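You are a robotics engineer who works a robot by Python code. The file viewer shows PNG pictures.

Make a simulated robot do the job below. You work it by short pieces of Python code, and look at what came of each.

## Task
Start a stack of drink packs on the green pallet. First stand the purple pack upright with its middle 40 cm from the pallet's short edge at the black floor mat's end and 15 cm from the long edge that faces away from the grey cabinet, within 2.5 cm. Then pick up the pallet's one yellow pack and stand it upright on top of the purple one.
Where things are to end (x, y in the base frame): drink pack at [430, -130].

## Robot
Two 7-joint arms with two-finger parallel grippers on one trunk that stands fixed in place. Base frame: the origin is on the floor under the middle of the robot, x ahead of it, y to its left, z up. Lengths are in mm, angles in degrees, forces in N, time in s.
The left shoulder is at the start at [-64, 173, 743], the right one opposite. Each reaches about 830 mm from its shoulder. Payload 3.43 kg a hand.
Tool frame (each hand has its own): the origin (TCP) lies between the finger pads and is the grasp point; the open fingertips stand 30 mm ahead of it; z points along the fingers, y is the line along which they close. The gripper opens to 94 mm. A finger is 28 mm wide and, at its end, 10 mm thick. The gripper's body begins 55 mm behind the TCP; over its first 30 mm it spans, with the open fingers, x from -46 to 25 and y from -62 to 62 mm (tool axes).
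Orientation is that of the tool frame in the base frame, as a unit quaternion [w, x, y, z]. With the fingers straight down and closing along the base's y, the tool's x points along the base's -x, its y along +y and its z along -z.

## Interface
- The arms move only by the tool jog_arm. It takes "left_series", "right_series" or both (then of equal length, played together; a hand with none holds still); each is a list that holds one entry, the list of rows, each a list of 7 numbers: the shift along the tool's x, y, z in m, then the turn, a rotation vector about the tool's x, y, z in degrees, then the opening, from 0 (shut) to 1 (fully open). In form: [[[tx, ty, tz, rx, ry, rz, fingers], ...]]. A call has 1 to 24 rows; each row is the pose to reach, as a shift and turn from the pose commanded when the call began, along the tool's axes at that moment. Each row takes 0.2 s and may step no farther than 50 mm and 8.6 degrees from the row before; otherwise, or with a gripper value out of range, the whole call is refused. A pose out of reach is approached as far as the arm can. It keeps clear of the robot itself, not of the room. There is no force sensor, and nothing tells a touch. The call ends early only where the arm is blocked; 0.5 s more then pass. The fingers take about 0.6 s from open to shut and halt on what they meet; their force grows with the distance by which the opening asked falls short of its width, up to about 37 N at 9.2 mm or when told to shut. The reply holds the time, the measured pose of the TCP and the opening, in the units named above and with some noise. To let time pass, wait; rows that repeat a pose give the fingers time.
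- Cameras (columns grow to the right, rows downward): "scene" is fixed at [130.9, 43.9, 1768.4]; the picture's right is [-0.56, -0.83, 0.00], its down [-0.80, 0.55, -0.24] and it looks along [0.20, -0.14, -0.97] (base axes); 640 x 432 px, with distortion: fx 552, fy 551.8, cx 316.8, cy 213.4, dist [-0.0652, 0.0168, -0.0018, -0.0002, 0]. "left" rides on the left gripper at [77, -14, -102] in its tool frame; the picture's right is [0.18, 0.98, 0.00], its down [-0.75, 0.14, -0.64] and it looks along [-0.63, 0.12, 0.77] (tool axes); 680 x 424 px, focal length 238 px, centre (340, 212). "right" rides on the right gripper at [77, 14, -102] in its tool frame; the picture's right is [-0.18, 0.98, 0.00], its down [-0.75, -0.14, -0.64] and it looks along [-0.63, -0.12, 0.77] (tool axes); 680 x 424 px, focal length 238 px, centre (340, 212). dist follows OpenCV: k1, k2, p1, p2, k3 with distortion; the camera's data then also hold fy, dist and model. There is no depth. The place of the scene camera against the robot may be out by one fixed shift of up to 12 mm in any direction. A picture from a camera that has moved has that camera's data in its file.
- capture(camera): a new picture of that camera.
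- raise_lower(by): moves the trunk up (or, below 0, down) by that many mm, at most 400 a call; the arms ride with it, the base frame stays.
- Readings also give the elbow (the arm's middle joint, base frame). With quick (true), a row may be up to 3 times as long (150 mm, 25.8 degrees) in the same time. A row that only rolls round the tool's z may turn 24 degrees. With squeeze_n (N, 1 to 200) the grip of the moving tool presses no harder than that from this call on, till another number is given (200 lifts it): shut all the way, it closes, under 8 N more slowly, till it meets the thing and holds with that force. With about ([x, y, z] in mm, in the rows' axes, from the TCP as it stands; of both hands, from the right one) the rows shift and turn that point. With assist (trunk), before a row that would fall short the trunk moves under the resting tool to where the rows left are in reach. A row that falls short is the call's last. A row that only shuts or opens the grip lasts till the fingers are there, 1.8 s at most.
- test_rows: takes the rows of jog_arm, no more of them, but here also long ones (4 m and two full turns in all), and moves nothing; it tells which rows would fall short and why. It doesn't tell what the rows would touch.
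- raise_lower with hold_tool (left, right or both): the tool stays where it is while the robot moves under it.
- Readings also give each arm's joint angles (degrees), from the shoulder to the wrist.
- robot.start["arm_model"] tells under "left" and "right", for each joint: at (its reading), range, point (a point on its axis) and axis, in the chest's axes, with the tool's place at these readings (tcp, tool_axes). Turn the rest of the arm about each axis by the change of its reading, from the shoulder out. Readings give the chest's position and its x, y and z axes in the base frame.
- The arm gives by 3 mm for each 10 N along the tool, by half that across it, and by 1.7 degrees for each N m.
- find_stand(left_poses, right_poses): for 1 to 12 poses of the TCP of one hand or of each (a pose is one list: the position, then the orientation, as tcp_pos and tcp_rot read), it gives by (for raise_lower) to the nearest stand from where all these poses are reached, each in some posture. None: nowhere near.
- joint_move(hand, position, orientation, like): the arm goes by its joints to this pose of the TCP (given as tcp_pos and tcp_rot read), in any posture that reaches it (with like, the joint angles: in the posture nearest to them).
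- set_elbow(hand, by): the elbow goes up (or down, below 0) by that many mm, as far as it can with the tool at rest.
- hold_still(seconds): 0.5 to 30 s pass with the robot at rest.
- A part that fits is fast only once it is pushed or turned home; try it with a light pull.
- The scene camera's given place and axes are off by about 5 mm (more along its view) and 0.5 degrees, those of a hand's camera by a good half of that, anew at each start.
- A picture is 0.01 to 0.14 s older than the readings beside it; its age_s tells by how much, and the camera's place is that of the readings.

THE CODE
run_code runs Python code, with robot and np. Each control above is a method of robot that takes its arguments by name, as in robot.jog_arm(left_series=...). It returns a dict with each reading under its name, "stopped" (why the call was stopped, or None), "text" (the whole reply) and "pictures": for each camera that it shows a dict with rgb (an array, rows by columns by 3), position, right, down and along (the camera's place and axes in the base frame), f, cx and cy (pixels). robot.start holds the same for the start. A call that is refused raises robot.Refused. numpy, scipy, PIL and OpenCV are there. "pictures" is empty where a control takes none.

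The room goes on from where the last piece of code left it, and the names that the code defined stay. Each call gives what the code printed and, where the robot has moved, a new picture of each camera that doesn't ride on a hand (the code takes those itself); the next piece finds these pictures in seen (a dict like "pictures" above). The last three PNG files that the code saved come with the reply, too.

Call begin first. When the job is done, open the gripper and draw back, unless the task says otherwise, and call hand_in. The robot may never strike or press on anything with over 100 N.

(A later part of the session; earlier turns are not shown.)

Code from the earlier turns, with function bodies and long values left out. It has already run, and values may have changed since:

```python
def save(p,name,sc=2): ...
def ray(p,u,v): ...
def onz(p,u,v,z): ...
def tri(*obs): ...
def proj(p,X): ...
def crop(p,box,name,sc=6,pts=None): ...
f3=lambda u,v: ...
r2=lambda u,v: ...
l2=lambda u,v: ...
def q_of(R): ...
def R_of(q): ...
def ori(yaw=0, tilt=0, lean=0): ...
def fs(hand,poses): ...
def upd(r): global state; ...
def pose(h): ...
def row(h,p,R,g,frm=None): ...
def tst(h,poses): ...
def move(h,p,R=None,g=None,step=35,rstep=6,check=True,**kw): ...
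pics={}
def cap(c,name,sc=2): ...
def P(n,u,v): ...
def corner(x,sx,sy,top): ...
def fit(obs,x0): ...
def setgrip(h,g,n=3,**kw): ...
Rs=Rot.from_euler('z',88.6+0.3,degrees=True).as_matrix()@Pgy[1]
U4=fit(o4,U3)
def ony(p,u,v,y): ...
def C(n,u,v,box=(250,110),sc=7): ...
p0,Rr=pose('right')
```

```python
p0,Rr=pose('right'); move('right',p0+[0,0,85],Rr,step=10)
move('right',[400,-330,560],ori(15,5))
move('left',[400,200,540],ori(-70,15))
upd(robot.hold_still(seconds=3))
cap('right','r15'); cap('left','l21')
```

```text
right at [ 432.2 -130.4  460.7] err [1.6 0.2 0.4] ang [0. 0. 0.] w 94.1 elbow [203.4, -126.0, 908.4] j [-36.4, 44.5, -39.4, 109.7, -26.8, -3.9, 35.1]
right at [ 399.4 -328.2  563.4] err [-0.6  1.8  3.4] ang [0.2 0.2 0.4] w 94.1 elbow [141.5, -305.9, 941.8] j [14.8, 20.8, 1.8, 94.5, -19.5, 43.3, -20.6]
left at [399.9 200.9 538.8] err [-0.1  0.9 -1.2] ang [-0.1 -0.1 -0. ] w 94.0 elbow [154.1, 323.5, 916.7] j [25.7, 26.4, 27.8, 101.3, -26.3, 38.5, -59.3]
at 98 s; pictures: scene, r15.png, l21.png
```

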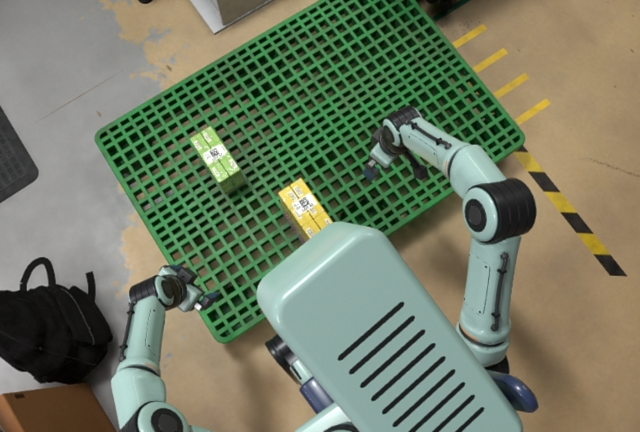

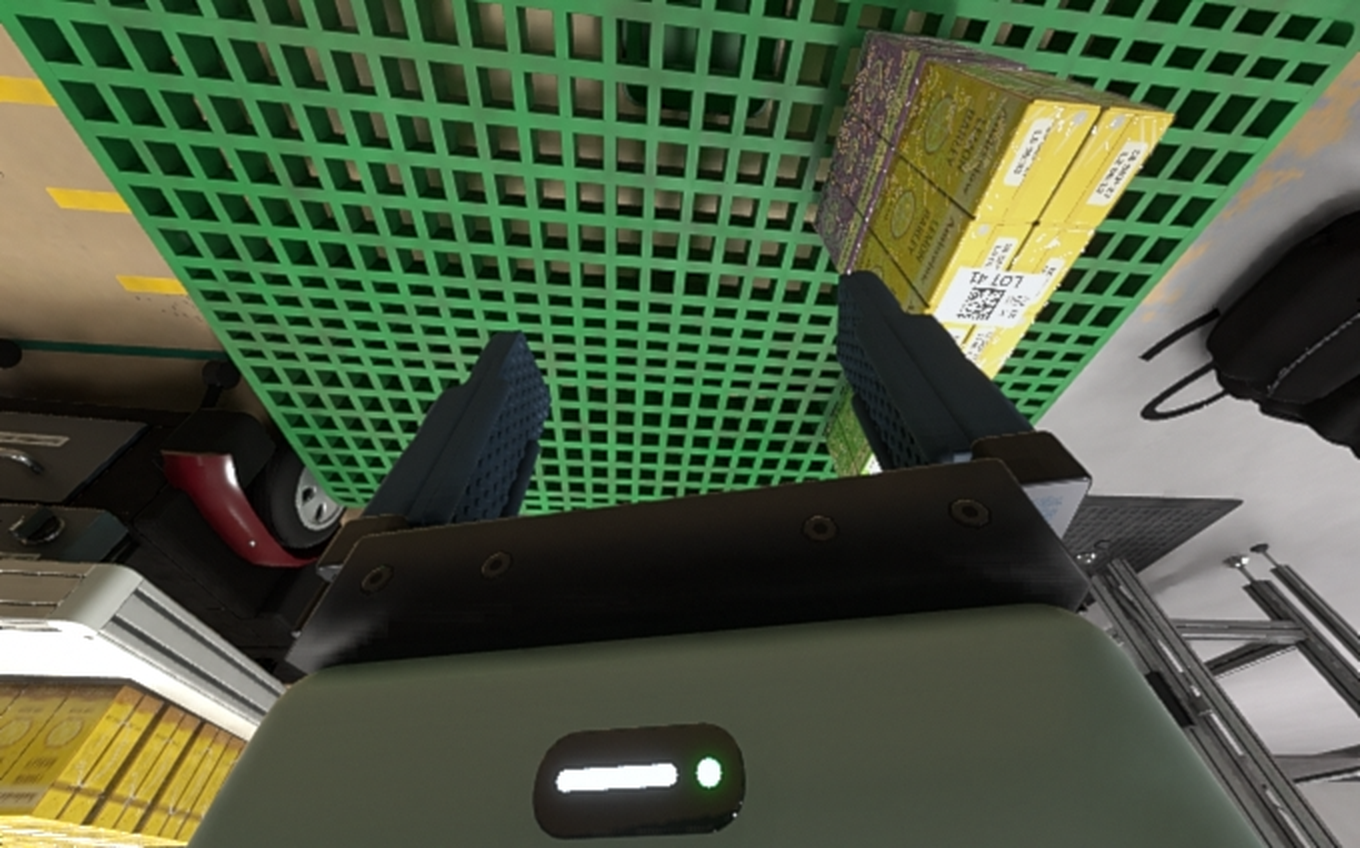

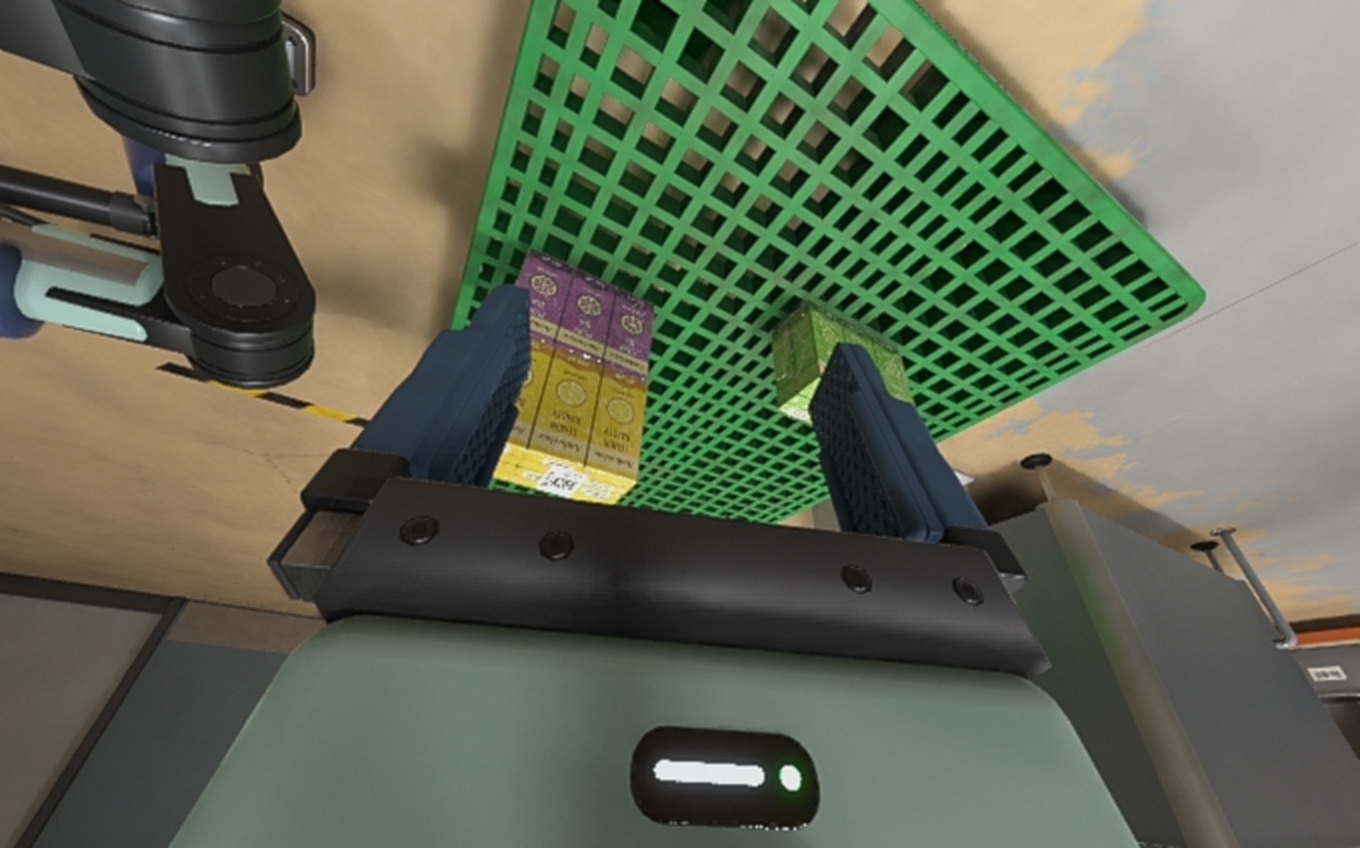

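```python
for nm,c,o,z in [('purple bottom',(-1,-1,0),P('r15',866,30),141),('purple bottom',(1,-1,0),P('r15',813,228),141),('purple bottom',(-1,1,0),P('l21',529,251),141),('purple bottom',(1,1,0),P('l21',654,306),141),('yellow top',(-1,-1,1),P('r15',1031,100),394),('yellow top',(-1,1,1),P('r15',1174,114),394),('yellow top',(1,1,1),P('l21',637,481),394)]:
    print(nm,c,onz(*o,z).round(),corner(U4,*c).round())
for o in [P('l21',532,0),P('l21',462,290),P('l21',1050,150),P('l21',1190,277),P('r15',1300,112),P('r15',1060,398)]: print('edge',onz(*o,141).round())
```

```text
purple bottom (-1, -1, 0) [ 344. -170.  141.] [ 347. -167.  142.]
purple bottom (1, -1, 0) [ 511. -168.  141.] [ 508. -165.  142.]
purple bottom (-1, 1, 0) [ 348. -102.  141.] [347. -96. 142.]
purple bottom (1, 1, 0) [509. -97. 141.] [508. -94. 142.]
yellow top (-1, -1, 1) [ 347. -166.  394.] [ 347. -167.  269.]
yellow top (-1, 1, 1) [346. -93. 394.] [347. -96. 269.]
yellow top (1, 1, 1) [513. -98. 394.] [508. -94. 269.]
edge [289. 123. 141.]
edge [ 289. -205.  141.]
edge [735. 264. 141.]
edge [1008.  268.  141.]
edge [368. 262. 141.]
edge [728. 267. 141.]
at 98 s; pictures: none, as the robot has not moved
```

Request:
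hand_in()

```text
Handed in.
```

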